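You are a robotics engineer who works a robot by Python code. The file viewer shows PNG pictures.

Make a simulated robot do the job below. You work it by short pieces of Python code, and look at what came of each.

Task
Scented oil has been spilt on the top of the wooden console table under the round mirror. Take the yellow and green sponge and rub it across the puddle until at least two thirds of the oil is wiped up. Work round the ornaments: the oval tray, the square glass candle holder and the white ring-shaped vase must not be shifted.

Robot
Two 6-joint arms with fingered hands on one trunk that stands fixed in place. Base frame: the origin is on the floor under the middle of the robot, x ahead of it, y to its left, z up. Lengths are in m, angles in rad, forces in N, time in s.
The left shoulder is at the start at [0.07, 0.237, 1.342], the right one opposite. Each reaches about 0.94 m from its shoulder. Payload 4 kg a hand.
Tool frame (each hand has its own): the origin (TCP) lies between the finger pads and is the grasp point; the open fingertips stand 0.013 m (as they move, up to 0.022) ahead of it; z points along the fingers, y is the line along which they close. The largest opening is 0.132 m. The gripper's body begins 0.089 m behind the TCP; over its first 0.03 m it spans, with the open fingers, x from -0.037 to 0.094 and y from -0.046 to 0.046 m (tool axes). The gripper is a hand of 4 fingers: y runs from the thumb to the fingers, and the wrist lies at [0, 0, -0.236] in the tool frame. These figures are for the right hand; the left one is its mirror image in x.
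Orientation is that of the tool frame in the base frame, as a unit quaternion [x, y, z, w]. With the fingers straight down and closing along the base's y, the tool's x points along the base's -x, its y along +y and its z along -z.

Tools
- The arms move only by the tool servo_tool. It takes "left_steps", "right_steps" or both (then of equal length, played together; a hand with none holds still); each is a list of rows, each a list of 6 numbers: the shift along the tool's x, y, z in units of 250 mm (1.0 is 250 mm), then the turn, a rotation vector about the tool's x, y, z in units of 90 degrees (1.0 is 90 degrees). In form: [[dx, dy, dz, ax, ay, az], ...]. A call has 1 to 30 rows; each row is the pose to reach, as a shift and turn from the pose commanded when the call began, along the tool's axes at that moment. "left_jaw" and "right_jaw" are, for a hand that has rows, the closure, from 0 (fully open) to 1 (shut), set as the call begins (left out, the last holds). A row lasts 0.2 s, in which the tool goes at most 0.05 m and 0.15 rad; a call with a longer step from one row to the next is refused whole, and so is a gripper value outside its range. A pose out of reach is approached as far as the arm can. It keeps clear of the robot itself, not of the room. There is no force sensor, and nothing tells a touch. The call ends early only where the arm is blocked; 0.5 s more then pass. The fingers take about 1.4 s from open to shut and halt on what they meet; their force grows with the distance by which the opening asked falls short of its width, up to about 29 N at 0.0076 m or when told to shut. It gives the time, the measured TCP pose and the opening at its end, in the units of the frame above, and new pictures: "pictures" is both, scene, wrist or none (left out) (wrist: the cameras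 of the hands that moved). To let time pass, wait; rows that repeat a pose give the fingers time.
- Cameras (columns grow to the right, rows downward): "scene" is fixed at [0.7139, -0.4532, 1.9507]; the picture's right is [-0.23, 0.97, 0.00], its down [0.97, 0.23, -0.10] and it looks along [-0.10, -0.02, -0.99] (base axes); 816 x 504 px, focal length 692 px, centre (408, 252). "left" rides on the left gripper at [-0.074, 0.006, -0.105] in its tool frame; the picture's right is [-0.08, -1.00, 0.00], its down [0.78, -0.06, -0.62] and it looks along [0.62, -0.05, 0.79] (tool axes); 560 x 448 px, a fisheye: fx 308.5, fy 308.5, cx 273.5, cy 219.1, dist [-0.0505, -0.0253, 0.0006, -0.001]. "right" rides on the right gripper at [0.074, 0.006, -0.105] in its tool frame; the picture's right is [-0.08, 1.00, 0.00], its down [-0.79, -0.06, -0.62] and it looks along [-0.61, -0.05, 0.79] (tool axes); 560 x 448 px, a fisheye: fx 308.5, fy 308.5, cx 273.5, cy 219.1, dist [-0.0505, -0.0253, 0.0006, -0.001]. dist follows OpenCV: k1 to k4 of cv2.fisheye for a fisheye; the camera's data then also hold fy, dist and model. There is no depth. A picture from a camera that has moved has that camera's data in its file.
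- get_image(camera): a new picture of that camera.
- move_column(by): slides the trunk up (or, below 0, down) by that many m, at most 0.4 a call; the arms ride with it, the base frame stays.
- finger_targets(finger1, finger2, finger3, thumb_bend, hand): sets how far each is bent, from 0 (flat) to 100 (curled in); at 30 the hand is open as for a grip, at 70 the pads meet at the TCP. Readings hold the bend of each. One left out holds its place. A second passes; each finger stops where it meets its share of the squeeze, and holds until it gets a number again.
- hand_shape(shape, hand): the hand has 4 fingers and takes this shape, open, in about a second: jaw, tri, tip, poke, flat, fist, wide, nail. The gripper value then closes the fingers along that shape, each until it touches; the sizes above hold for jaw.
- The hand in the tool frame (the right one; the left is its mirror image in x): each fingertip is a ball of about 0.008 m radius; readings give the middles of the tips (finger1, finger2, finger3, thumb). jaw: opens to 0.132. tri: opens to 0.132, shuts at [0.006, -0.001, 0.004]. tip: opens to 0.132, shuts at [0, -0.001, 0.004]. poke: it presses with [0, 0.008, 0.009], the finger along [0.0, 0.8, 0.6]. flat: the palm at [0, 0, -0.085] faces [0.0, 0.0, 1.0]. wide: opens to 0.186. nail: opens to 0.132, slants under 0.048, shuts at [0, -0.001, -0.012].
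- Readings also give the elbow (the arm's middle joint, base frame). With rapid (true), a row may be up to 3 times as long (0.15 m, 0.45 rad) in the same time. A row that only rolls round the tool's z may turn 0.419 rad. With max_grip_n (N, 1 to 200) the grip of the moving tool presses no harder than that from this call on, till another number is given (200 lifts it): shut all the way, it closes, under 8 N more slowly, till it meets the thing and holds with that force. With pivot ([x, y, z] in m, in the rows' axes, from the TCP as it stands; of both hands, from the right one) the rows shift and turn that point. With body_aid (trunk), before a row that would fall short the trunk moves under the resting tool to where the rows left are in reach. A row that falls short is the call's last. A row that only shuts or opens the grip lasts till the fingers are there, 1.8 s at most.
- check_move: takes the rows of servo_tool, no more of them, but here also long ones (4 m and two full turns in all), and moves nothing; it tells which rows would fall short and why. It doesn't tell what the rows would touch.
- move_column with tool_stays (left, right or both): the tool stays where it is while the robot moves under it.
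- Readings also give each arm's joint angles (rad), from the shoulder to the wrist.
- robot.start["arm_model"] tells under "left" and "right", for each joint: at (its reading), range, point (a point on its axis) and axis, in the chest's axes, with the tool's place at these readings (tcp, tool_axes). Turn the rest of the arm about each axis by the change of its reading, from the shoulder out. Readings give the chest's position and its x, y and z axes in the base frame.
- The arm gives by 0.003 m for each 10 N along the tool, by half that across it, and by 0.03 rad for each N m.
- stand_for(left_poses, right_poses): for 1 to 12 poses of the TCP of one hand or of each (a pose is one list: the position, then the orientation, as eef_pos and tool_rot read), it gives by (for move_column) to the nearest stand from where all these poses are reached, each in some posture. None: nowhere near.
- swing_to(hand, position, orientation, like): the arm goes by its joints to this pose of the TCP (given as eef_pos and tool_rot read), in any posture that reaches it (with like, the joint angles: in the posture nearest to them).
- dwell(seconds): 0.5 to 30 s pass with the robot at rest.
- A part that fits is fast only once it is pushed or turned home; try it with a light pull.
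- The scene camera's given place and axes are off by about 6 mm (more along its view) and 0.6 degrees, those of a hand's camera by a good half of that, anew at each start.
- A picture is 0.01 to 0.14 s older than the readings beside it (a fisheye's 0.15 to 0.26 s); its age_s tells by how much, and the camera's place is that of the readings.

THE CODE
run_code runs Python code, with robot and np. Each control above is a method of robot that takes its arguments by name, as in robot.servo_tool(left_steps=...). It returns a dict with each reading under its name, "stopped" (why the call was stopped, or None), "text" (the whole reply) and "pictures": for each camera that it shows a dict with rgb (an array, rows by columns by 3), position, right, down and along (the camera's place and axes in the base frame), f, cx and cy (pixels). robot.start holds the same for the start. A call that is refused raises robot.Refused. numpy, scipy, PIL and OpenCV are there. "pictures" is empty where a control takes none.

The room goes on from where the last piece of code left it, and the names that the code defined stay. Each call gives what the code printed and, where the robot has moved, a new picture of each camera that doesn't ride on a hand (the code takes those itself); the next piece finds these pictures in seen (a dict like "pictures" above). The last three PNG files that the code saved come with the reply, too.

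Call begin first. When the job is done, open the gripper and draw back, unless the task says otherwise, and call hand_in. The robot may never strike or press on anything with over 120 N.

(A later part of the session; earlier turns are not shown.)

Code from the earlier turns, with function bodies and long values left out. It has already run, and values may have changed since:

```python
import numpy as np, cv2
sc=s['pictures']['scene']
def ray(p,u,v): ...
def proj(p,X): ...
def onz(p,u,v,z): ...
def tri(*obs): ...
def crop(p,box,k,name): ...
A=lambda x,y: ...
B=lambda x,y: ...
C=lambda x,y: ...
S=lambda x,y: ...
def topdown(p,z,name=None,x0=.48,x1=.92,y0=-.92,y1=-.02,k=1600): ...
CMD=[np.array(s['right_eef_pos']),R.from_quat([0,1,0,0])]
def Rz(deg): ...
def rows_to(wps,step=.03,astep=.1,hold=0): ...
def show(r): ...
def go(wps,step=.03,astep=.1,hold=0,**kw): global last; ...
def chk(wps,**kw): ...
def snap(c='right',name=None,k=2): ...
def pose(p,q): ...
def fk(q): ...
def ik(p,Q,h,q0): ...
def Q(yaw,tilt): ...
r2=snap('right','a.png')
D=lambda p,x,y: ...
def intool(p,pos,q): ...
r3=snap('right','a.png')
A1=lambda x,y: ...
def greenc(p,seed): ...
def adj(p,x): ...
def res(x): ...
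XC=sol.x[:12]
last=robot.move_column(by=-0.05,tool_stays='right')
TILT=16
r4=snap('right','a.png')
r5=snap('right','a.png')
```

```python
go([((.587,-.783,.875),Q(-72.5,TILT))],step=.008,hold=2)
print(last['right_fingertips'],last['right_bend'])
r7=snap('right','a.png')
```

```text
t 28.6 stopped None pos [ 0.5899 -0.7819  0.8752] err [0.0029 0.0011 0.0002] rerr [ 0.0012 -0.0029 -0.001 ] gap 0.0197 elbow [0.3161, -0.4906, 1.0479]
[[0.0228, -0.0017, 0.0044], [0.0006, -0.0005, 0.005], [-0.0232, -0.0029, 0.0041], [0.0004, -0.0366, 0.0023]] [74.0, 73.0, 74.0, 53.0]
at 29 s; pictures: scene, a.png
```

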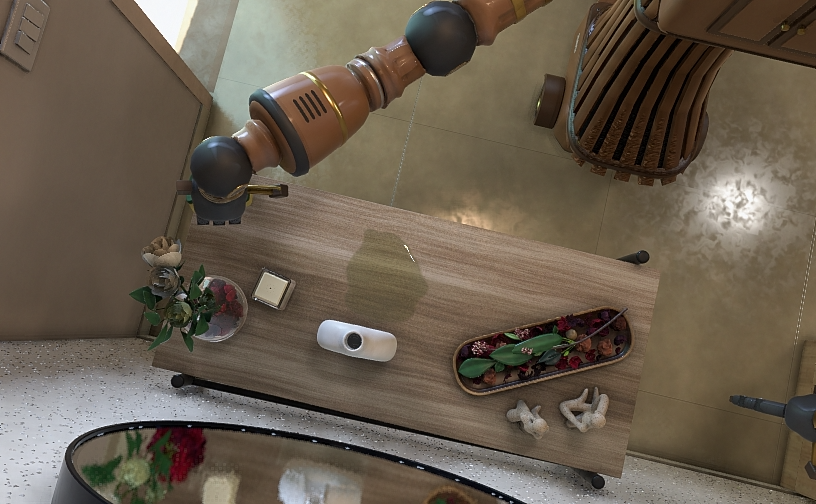

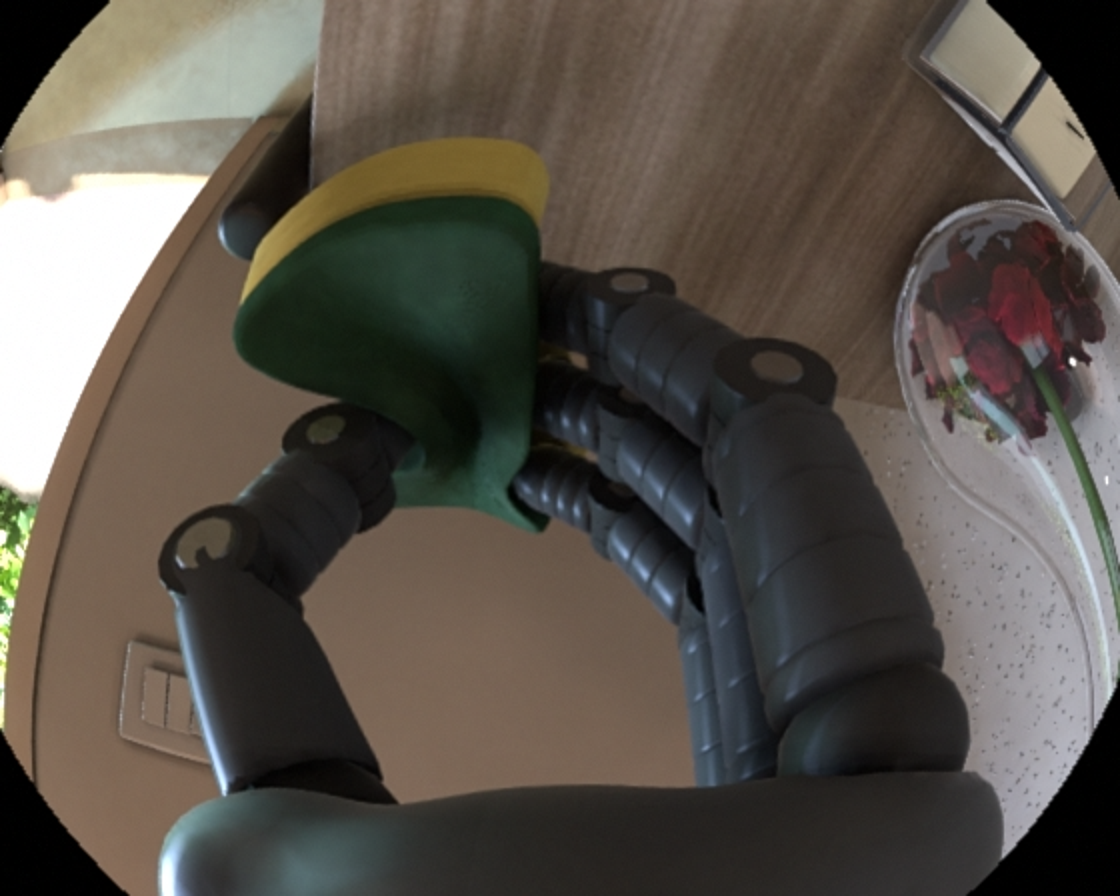

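```python
go([((.578,-.71,.885),Q(-50,TILT)),((.585,-.62,.885),Q(0,TILT))],step=.02,astep=.08,hold=1)
print(last['right_fingertips'],last['right_bend'],last['right_joint angles'])
r8=snap('right','a.png')
```

```text
t 32.4 stopped None pos [ 0.5888 -0.6197  0.8869] err [0.0038 0.0003 0.0019] rerr [ 0.0023 -0.0017 -0.0017] gap 0.0128 elbow [0.2334, -0.5276, 0.9579]
[[0.0228, -0.0017, 0.0044], [0.0001, -0.0045, 0.0026], [-0.0238, -0.0063, 0.0017], [0.0005, -0.0276, 0.0021]] [74.0, 75.0, 76.0, 57.0] [0.712, 0.935, 0.0, 1.314, 0.86, -1.843, -1.784]
at 32 s; pictures: scene, a.png
```

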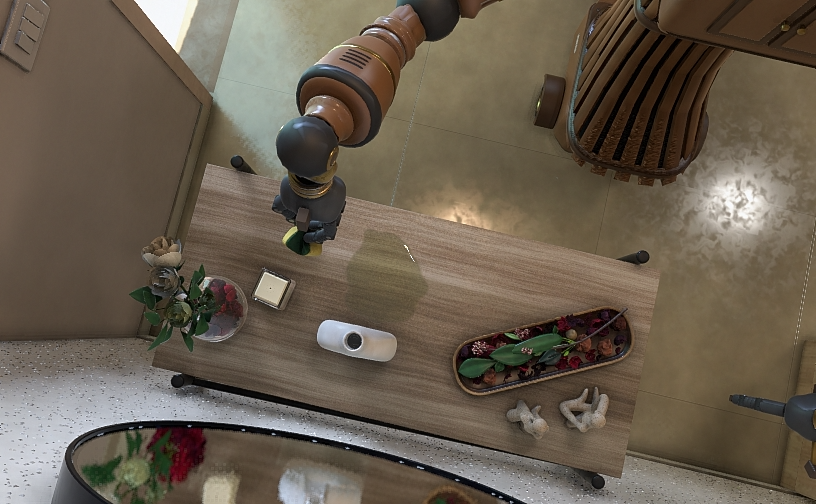

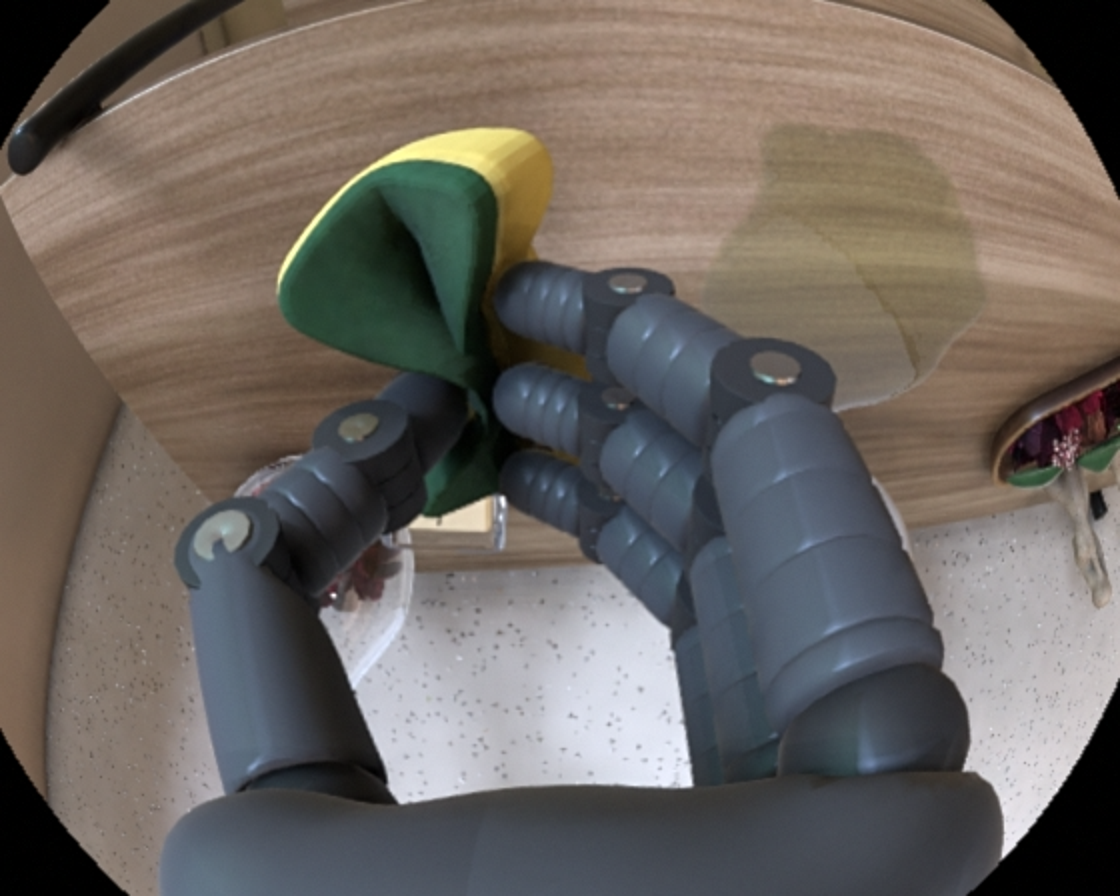

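```python
go([((.59,-.62,.838),Q(0,TILT))],step=.01,hold=1)
ra=snap('right','a.png')
go([((.59,-.62,.833),Q(0,TILT))],hold=4,right_jaw=.75)
print(last['right_fingertips'],last['right_bend'])
rb=snap('right','b.png')
go([((.59,-.62,.828),Q(0,TILT))],hold=4,right_jaw=.6)
print(last['right_fingertips'],last['right_bend'])
rc=snap('right','c.png')
```

```text
t 33.8 stopped None pos [ 0.5941 -0.6175  0.8398] err [0.0041 0.0025 0.0018] rerr [ 0.0003 -0.0017 -0.002 ] gap 0.0128 elbow [0.227, -0.5225, 0.9375]
t 35.3 stopped None pos [ 0.5924 -0.6196  0.8335] err [0.0024 0.0004 0.0005] rerr [ 0.0006 -0.0017 -0.004 ] gap 0.0294 elbow [0.2244, -0.5196, 0.9377]
[[0.0224, 0.0202, 0.0041], [-0.0004, 0.0182, 0.0035], [-0.0226, 0.0166, 0.0027], [-0.0002, -0.0205, 0.0012]] [63.0, 65.0, 66.0, 61.0]
t 36.8 stopped None pos [ 0.5937 -0.6191  0.8298] err [0.0037 0.0009 0.0018] rerr [ 0.0023 -0.0017 -0.0017] gap 0.0427 elbow [0.2239, -0.522, 0.9341]
[[0.0228, 0.0284, 0.0046], [0.0006, 0.0287, 0.0037], [-0.0231, 0.0278, 0.004], [0.0007, -0.0257, 0.0023]] [57.0, 57.0, 58.0, 58.0]
at 37 s; pictures: scene, a.png, b.png, c.png
```

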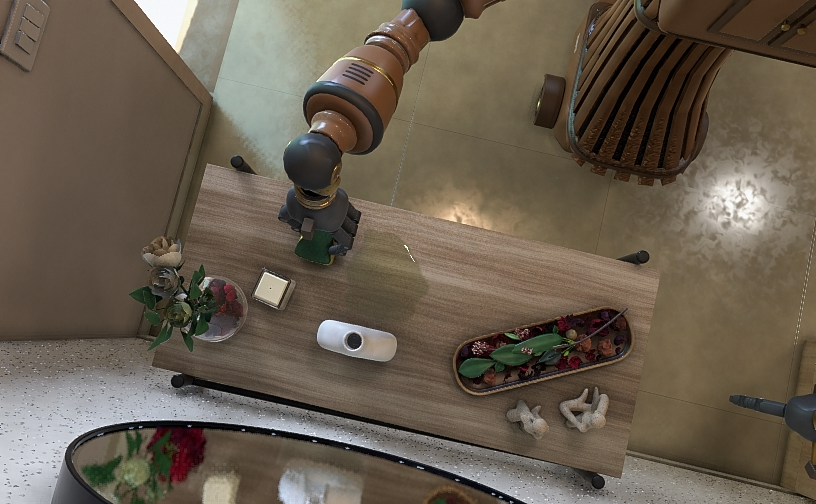

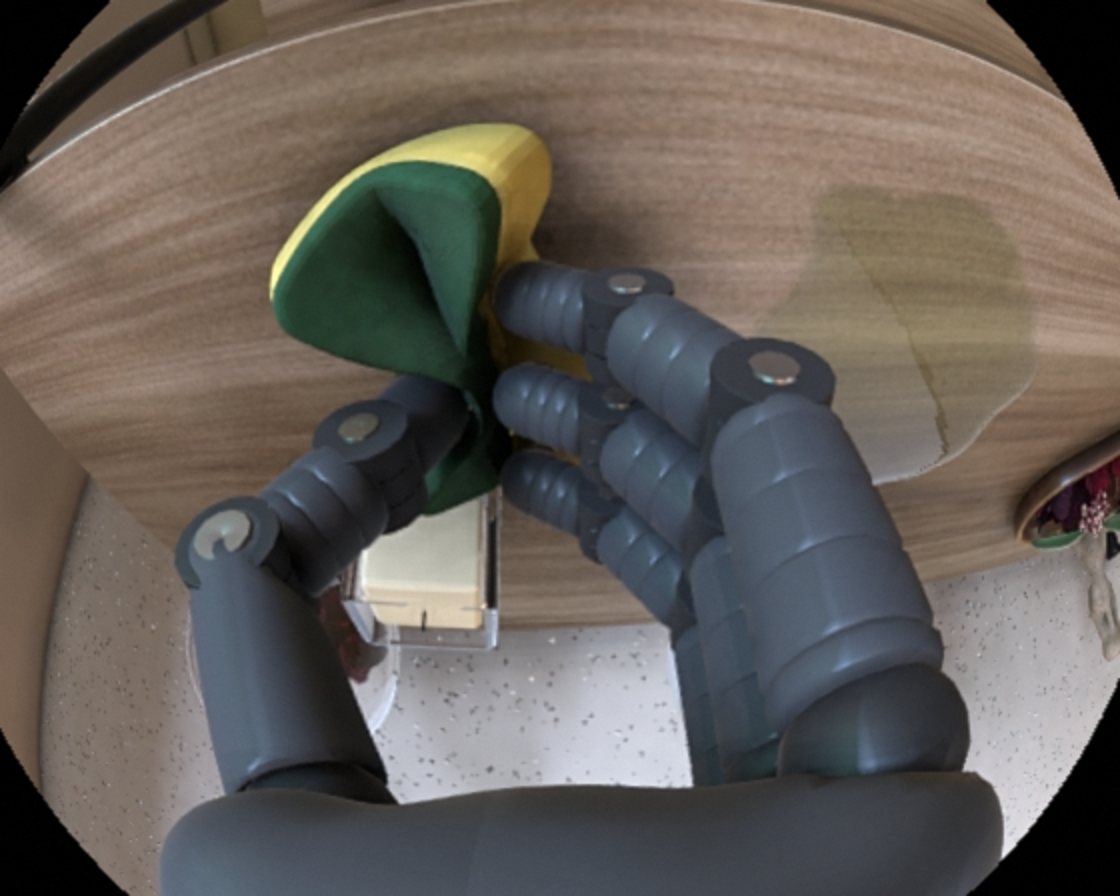

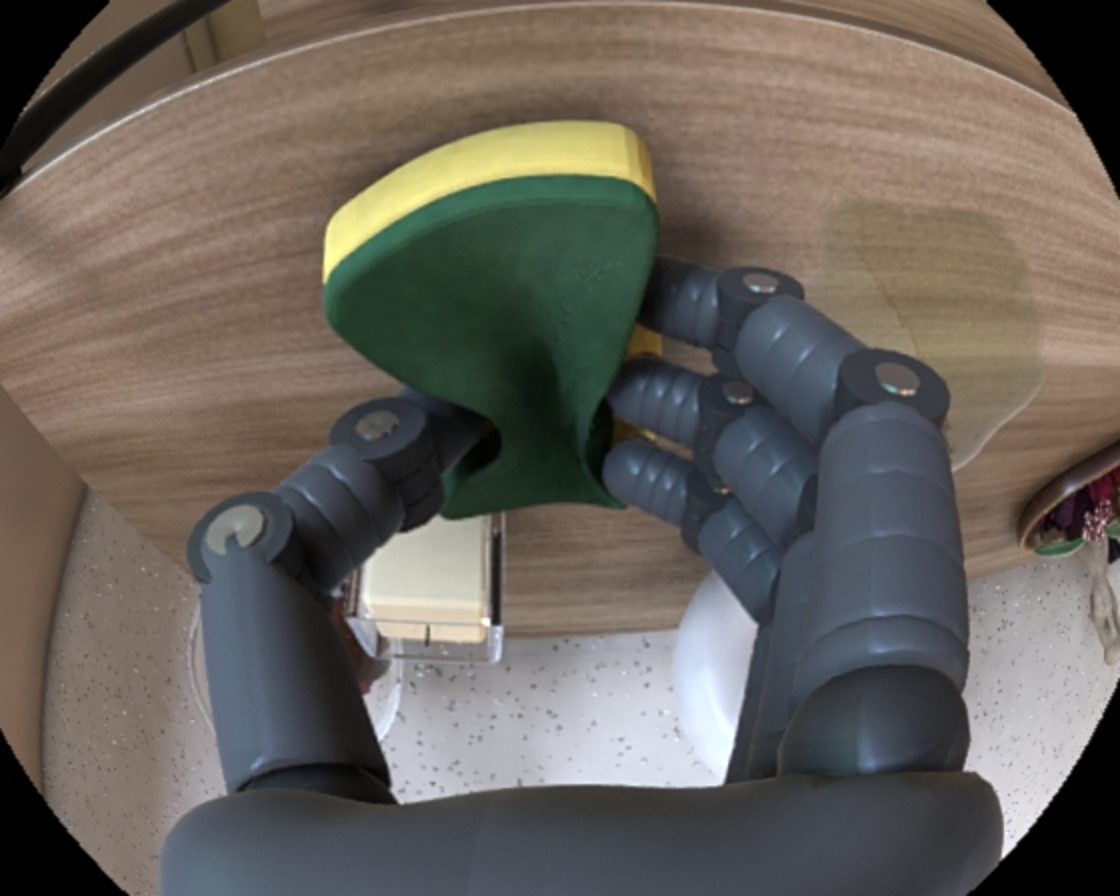

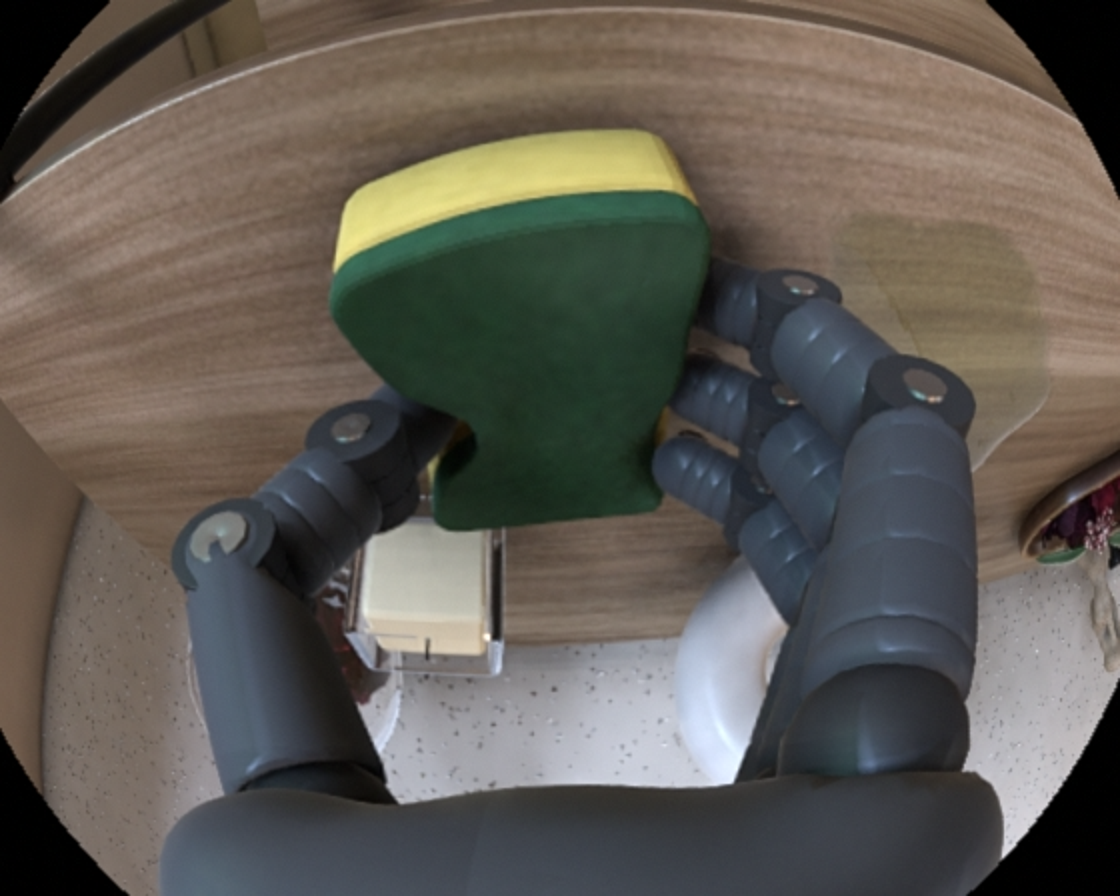

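```python
go([((.592,-.62,.8215),Q(0,TILT))],step=.003,hold=1)
ra=snap('right','a.png')
go([((.595,-.51,.8215),None)],step=.012)
rb=snap('right','b.png')
go([((.595,-.41,.8215),None)],step=.012)
print(last['right_fingertips'],last['right_bend'])
rc=snap('right','c.png')
```

```text
t 38.1 stopped None pos [ 0.594  -0.6197  0.8246] err [0.002  0.0003 0.0031] rerr [ 0.0023 -0.0037 -0.0017] gap 0.0451 elbow [0.219, -0.5194, 0.9317]
t 40.5 stopped None pos [ 0.5957 -0.5118  0.8224] err [ 0.0007 -0.0018  0.0009] rerr [-0.0057 -0.0017 -0.0028] gap 0.0463 elbow [0.2246, -0.4893, 0.8923]
t 42.8 stopped None pos [ 0.5967 -0.4119  0.8226] err [ 0.0017 -0.0019  0.0011] rerr [-0.0054 -0.0017 -0.0048] gap 0.0464 elbow [0.2521, -0.4291, 0.8505]
[[0.0229, 0.0287, 0.0039], [0.0004, 0.0284, 0.0048], [-0.0234, 0.0288, 0.0055], [0.0003, -0.0353, 0.0037]] [57.0, 57.0, 57.0, 55.0]
at 43 s; pictures: scene, a.png, b.png, c.png
```

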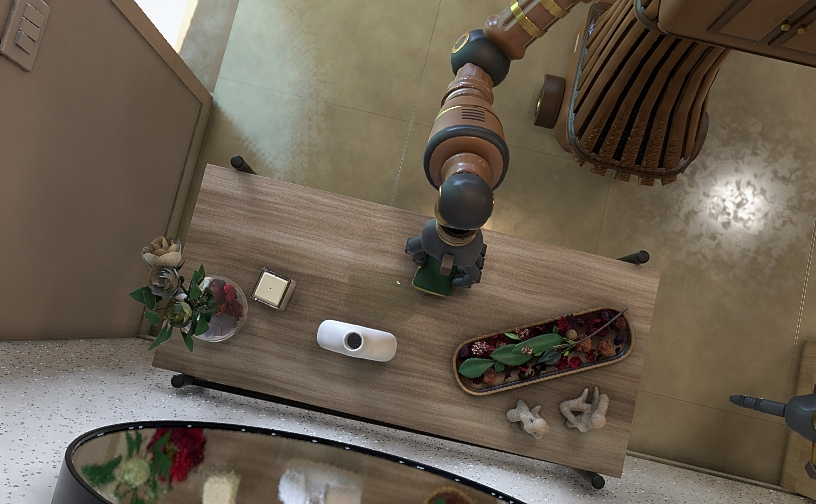

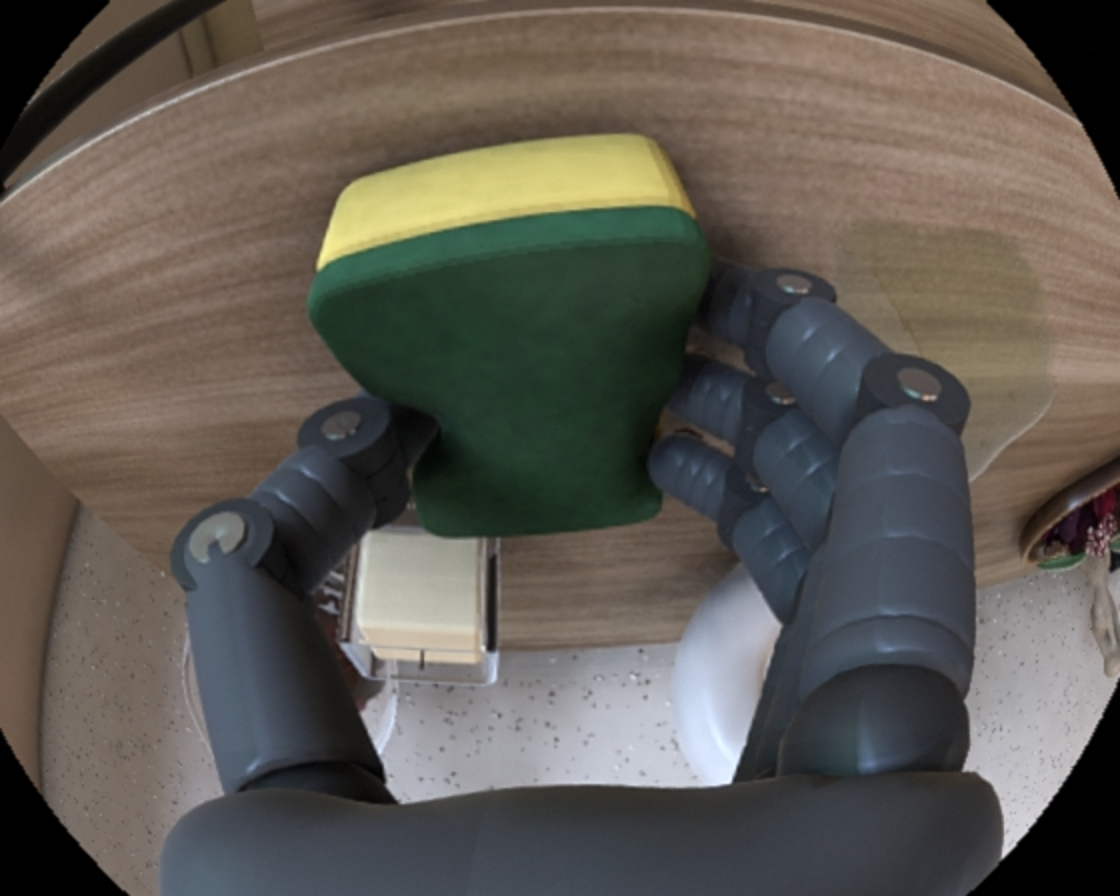

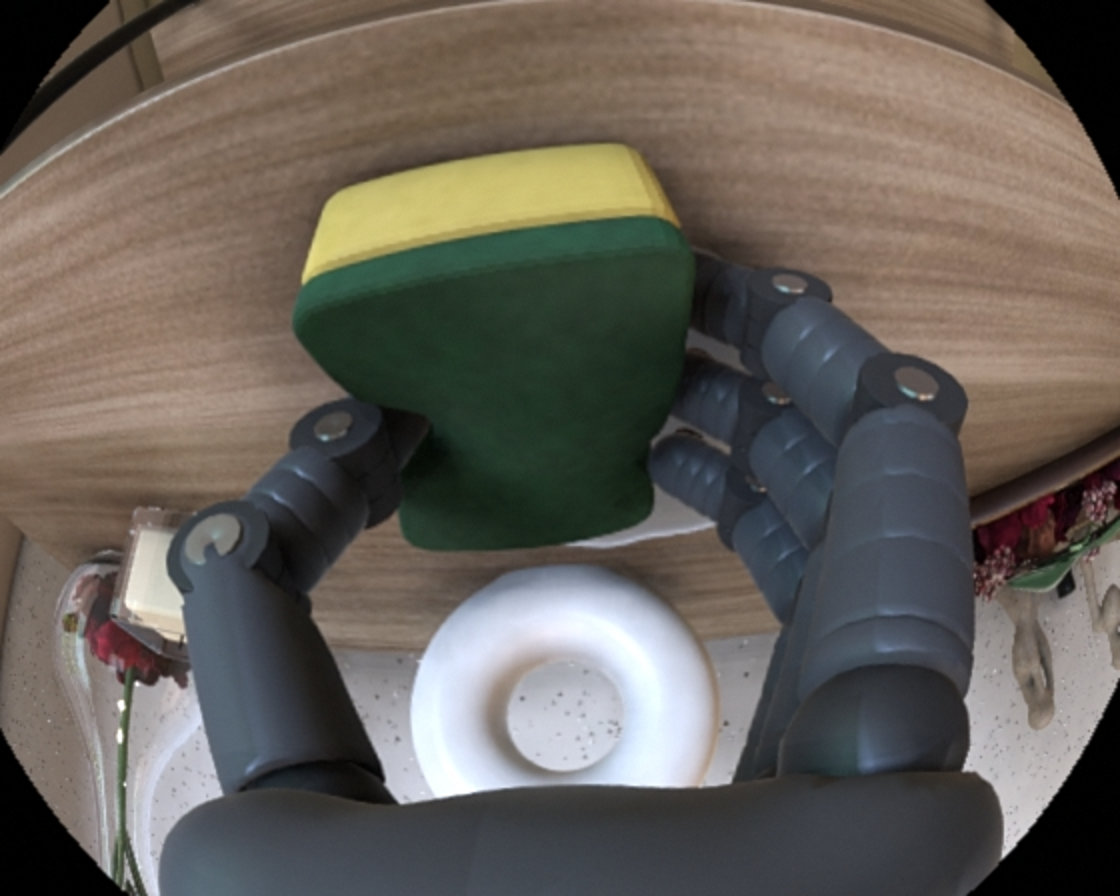

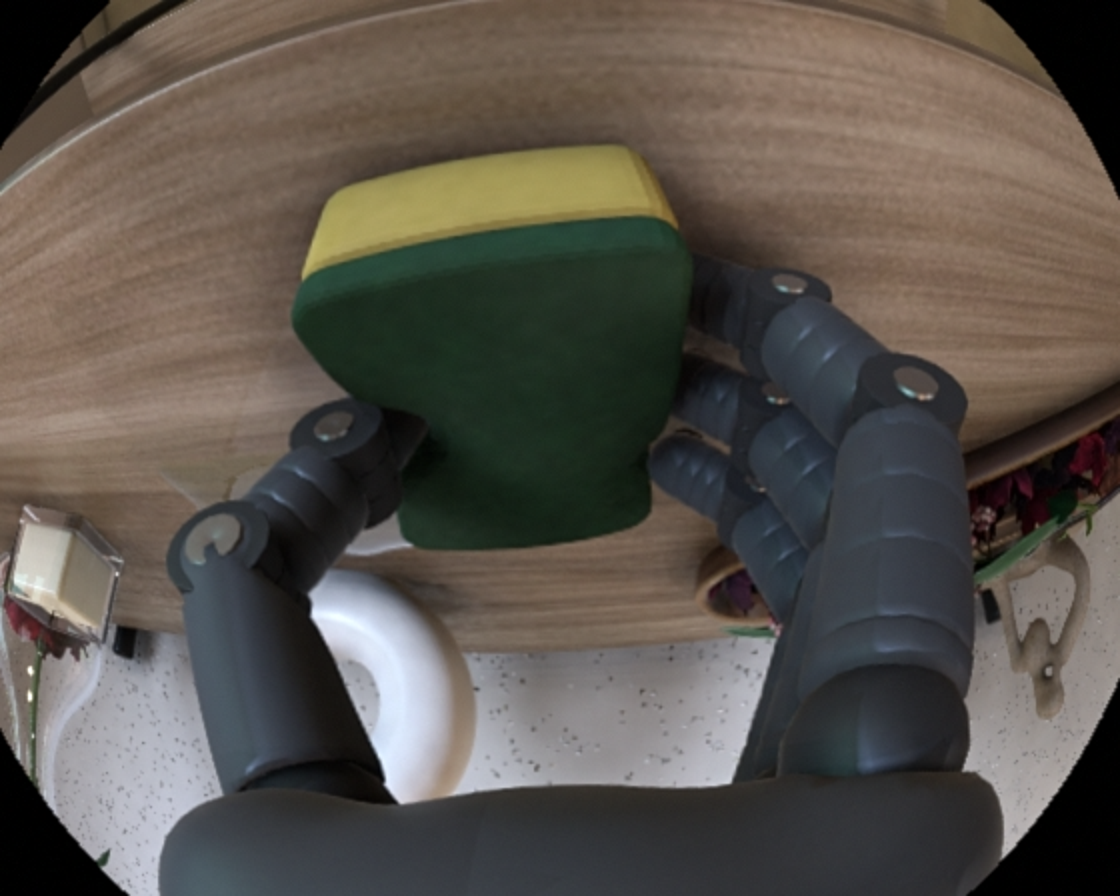

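```python
ZT=.799
s1=snap('scene')
kw=dict(x0=.5,x1=.82,y0=-.72,y1=-.30,k=2500)
topdown(adj(sc,XC),ZT,'a.png',**kw);topdown(adj(s1,XC),ZT,'b.png',**kw)
for n,p,pts in [('rc',rc,[(410,548),(640,520),(294,320),(690,255)])]:
    for u,v in pts: print(n,onz(adj(p,XC),u/2-.5,v/2-.5,.827))
print('vase base',onz(adj(rb,XC),280,283,ZT), onz(adj(r2,XC),220,125,ZT))
for b in [(990,900),(1150,922),(1300,962)]: print(onz(adj(sc,XC),*B(*b)[1:],.88))
```

```text
rc [ 0.6564 -0.4598  0.827 ]
rc [ 0.6455 -0.3926  0.827 ]
rc [ 0.5632 -0.4571  0.827 ]
rc [ 0.5568 -0.388   0.827 ]
vase base [ 0.7378 -0.517   0.799 ] [ 0.7348 -0.5116  0.799 ]
[ 0.7277 -0.568   0.88  ]
[ 0.7229 -0.5181  0.88  ]
[ 0.7242 -0.4701  0.88  ]
at 43 s; pictures: a.png, b.png
```

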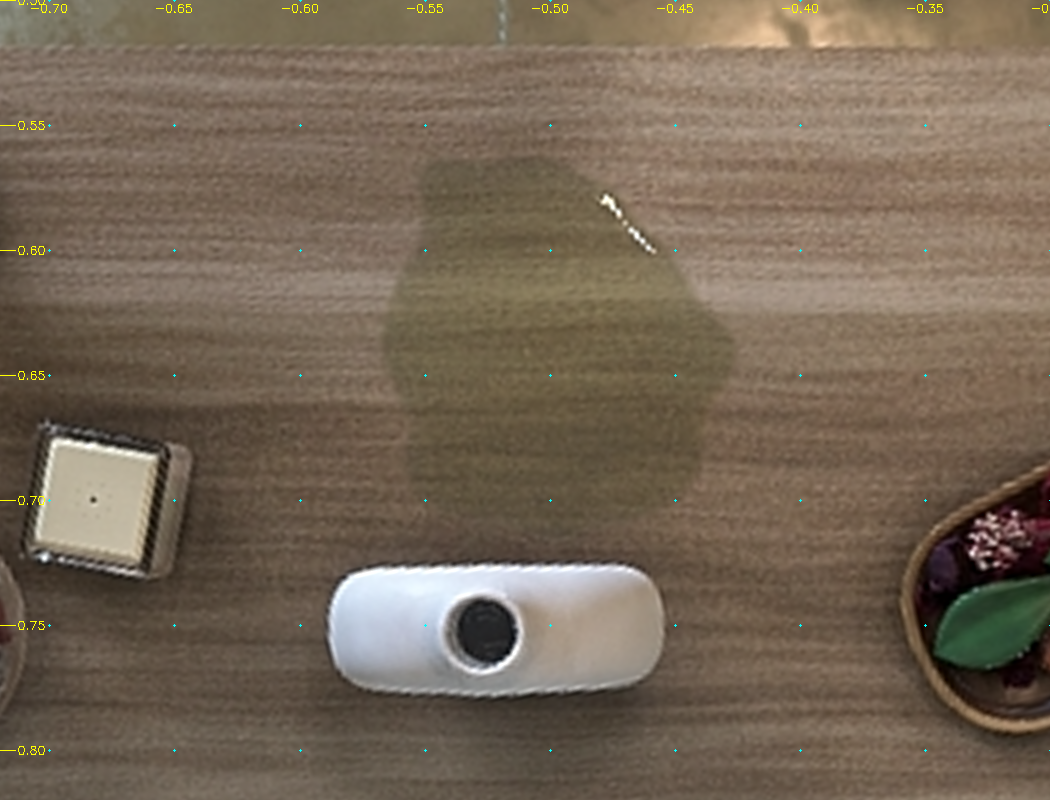

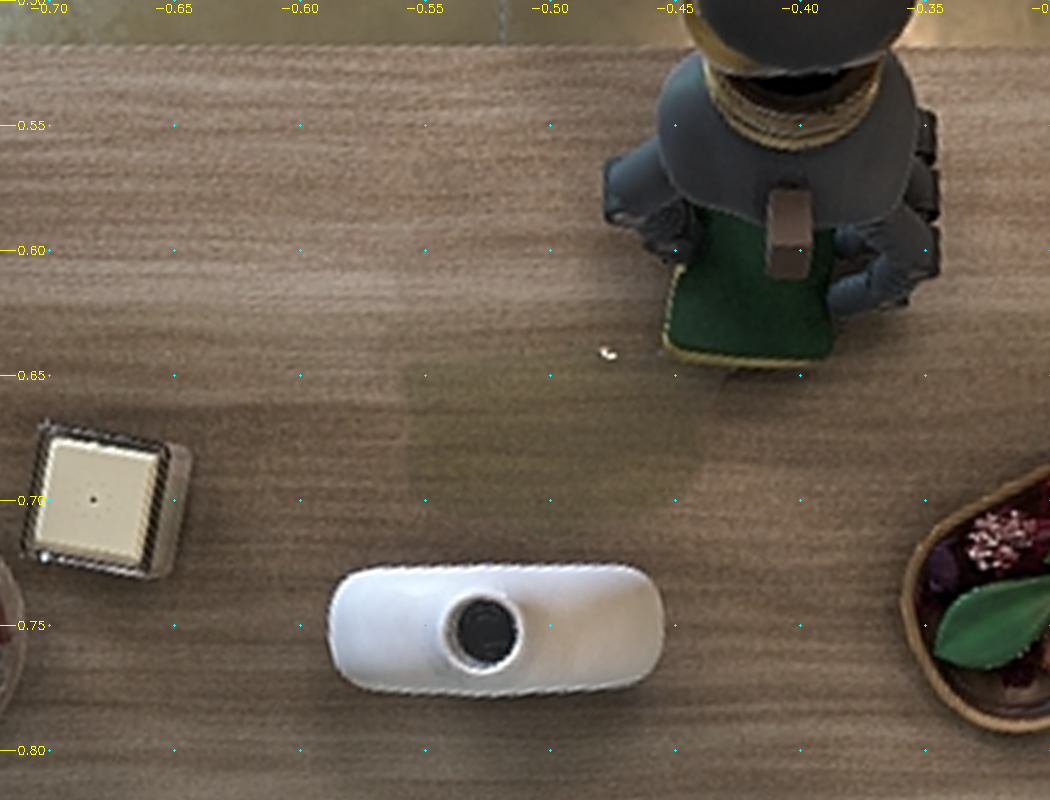

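```python
go([((.628,-.415,.8215),None),((.628,-.555,.8215),None)],step=.012)
print(last['right_fingertips'],last['right_bend'])
ra=snap('right','a.png')
s2=snap('scene');topdown(adj(s2,XC),ZT,'b.png',**kw);
```

```text
t 46.2 stopped None pos [ 0.6316 -0.5517  0.8233] err [0.0036 0.0033 0.0018] rerr [ 0.0042 -0.0057 -0.0014] gap 0.0454 elbow [0.2641, -0.4776, 0.911]
[[0.023, 0.0313, 0.0061], [0.0004, 0.0314, 0.0053], [-0.0231, 0.0301, 0.0053], [-0.0001, -0.034, 0.0042]] [56.0, 56.0, 56.0, 56.0]
at 46 s; pictures: scene, a.png, b.png
```

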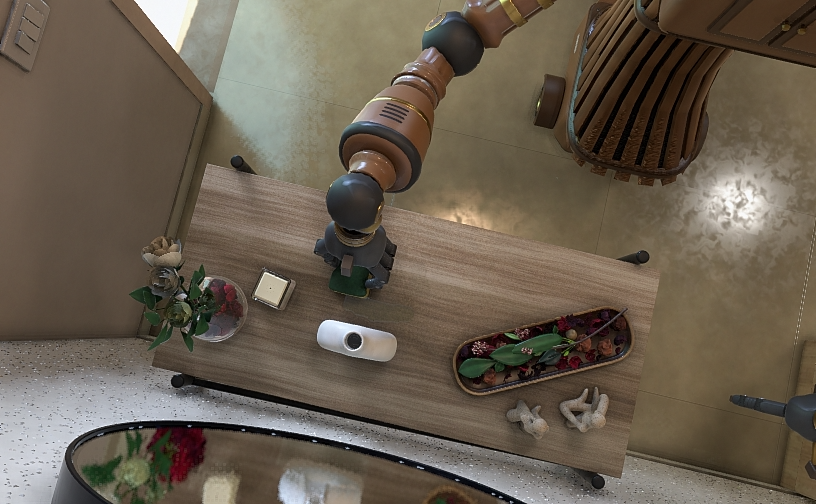

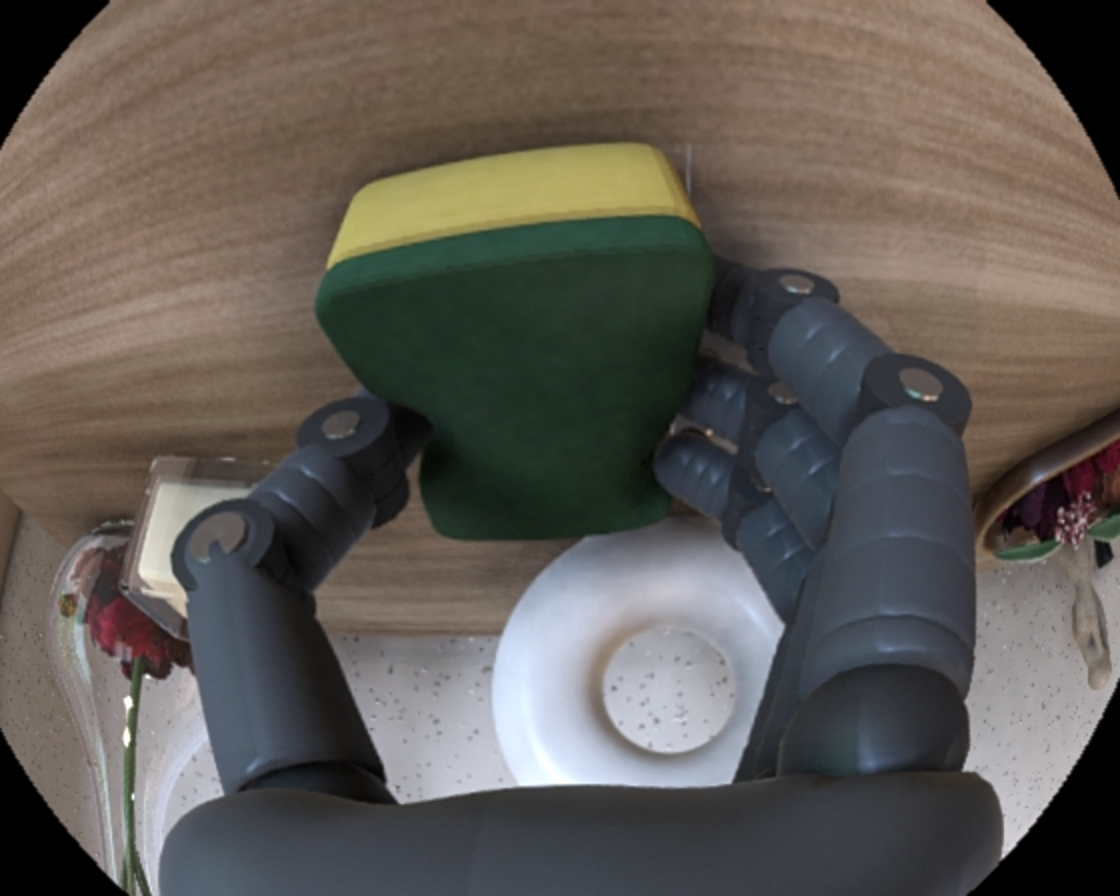

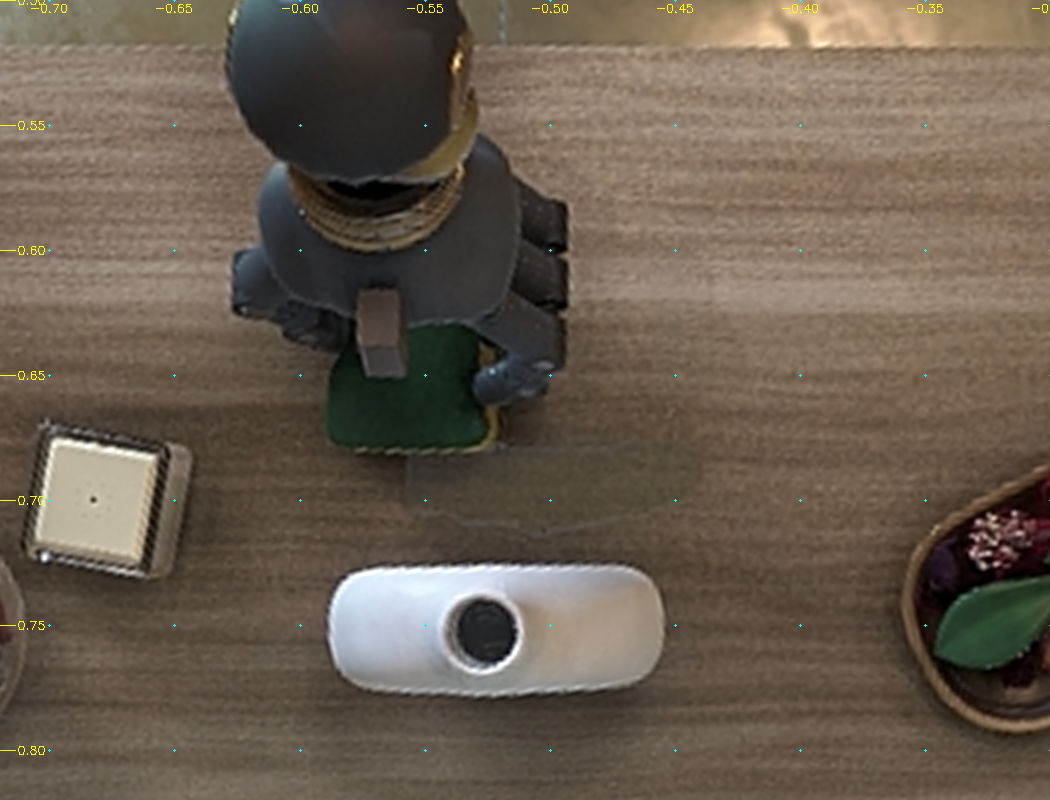

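```python
go([((.655,-.555,.8215),None)],step=.007)
s3=snap('scene');topdown(adj(s3,XC),ZT,'a.png',**kw)
go([((.655,-.425,.8215),None)],step=.01)
print(last['right_fingertips'],last['right_bend'])
ra=snap('right','c.png')
s4=snap('scene');topdown(adj(s4,XC),ZT,'b.png',**kw);
```

```text
t 47.5 stopped None pos [ 0.6545 -0.5545  0.8248] err [-0.0005  0.0005  0.0033] rerr [ 0.0006 -0.0017 -0.004 ] gap 0.0454 elbow [0.2874, -0.4599, 0.9167]
t 50.5 stopped None pos [ 0.6574 -0.4248  0.8249] err [0.0024 0.0002 0.0034] rerr [-0.0031 -0.0037 -0.0065] gap 0.0452 elbow [0.3007, -0.3994, 0.8715]
[[0.0231, 0.0296, 0.0051], [-0.0005, 0.0297, 0.0049], [-0.0229, 0.0294, 0.0047], [0.0005, -0.0346, 0.0036]] [57.0, 57.0, 57.0, 56.0]
at 51 s; pictures: scene, a.png, c.png, b.png
```

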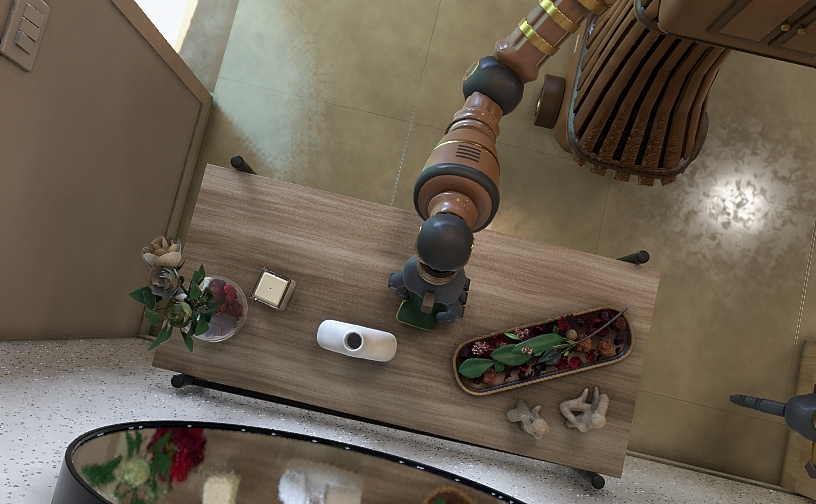

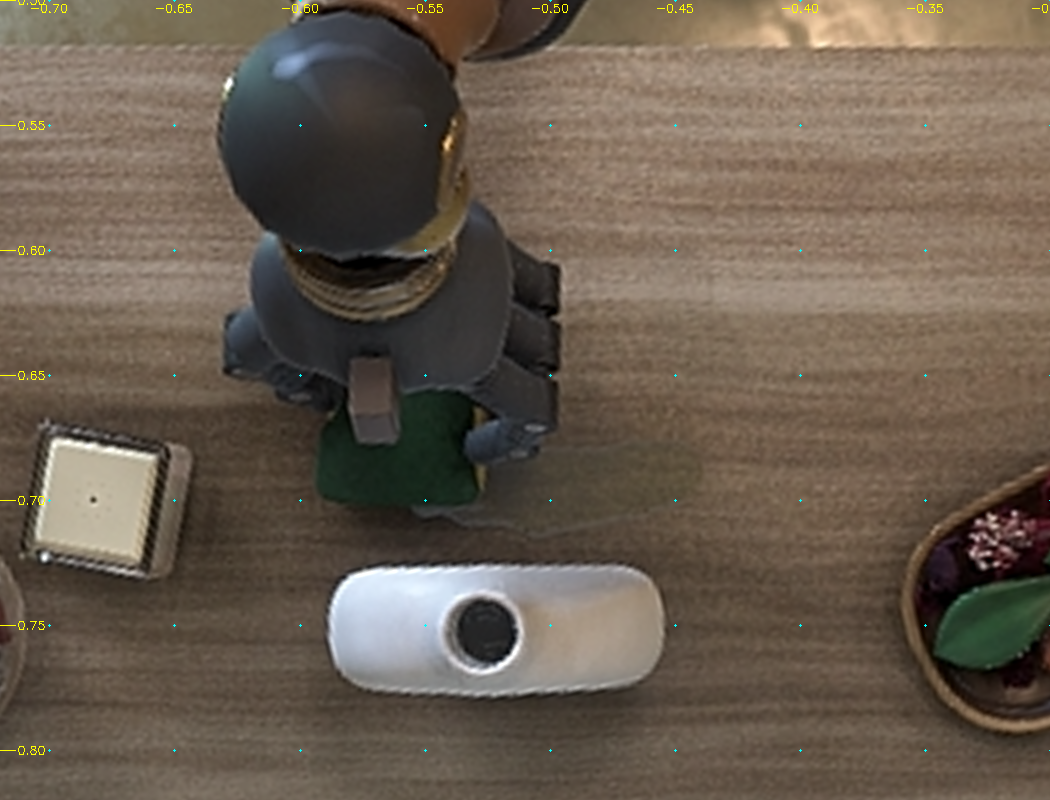

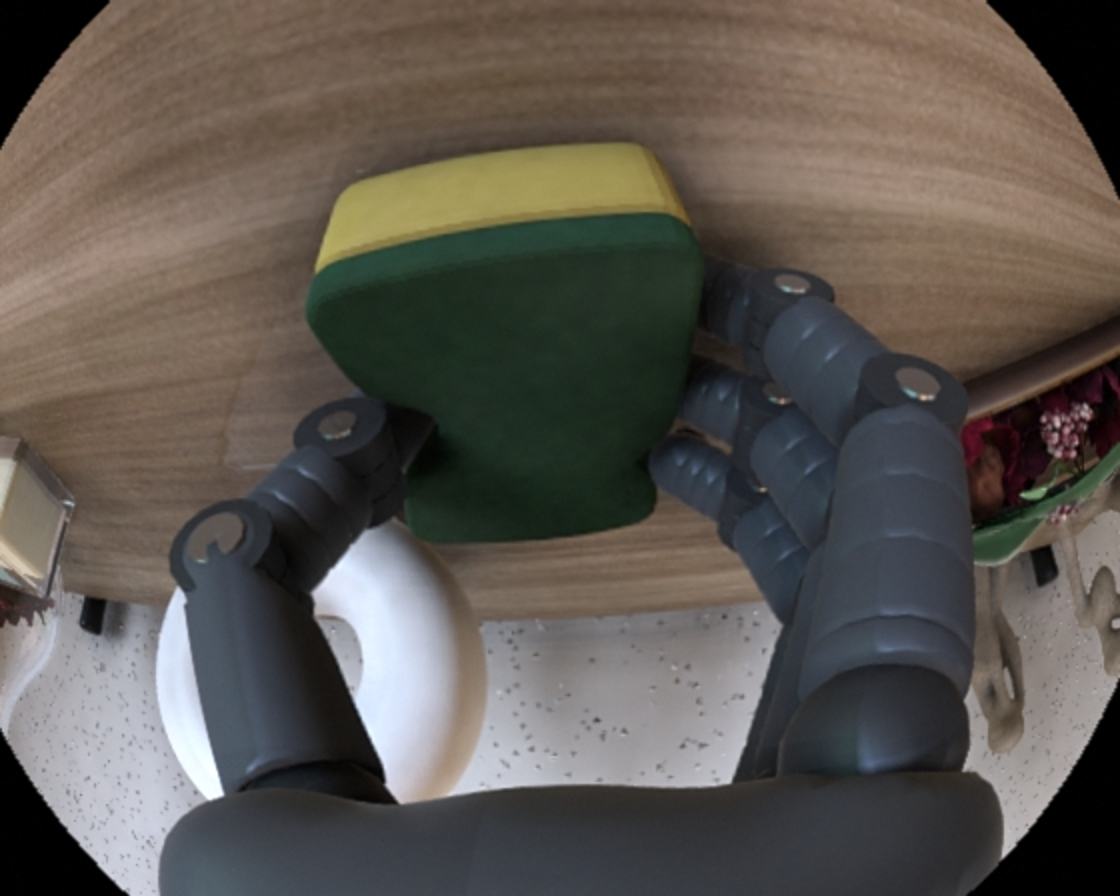

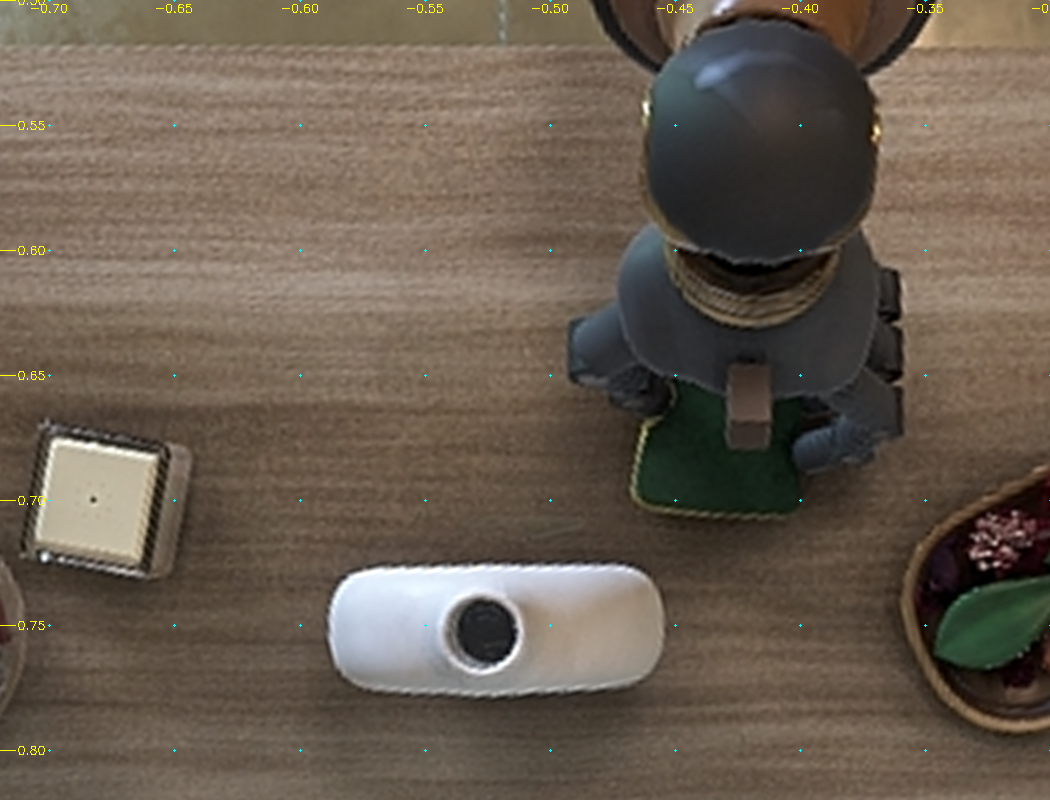

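```python
z=.821
go([((.657,-.425,z),None),((.657,-.555,z),None)],step=.01)
go([((.628,-.56,z),None),((.628,-.42,z),None)],step=.01)
go([((.597,-.42,z),None),((.597,-.565,z),None)],step=.01)
go([((.597,-.42,z),None)],step=.01)
go([((.597,-.60,z),None)],step=.01)
print(last['right_fingertips'],last['right_bend'])
ra=snap('right','c.png')
s5=snap('scene');topdown(adj(s5,XC),ZT,'b.png',**kw);
```

```text
t 53.7 stopped None pos [ 0.6586 -0.5516  0.8247] err [0.0016 0.0034 0.0037] rerr [ 0.0037 -0.0037  0.0025] gap 0.0454 elbow [0.293, -0.4594, 0.9177]
t 57.5 stopped None pos [ 0.6305 -0.4208  0.8234] err [ 0.0025 -0.0008  0.0024] rerr [-0.0037 -0.0017 -0.0025] gap 0.0458 elbow [0.2768, -0.4087, 0.8613]
t 61.7 stopped None pos [ 0.6001 -0.5624  0.8254] err [0.0031 0.0026 0.0044] rerr [ 0.0023 -0.0037 -0.0017] gap 0.0455 elbow [0.2249, -0.506, 0.9112]
t 65.2 stopped None pos [ 0.5982 -0.42    0.8227] err [0.0012 0.     0.0017] rerr [-0.0054 -0.0037 -0.0048] gap 0.0458 elbow [0.2494, -0.434, 0.8546]
t 69.3 stopped None pos [ 0.598  -0.5965  0.8239] err [0.001  0.0035 0.0029] rerr [ 0.0037 -0.0037  0.0025] gap 0.0457 elbow [0.2243, -0.5128, 0.9251]
[[0.0228, 0.0311, 0.006], [-0.0001, 0.0314, 0.0048], [-0.0231, 0.0308, 0.005], [0.0003, -0.0338, 0.0033]] [56.0, 56.0, 56.0, 56.0]
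at 69 s; pictures: scene, c.png, b.png
```

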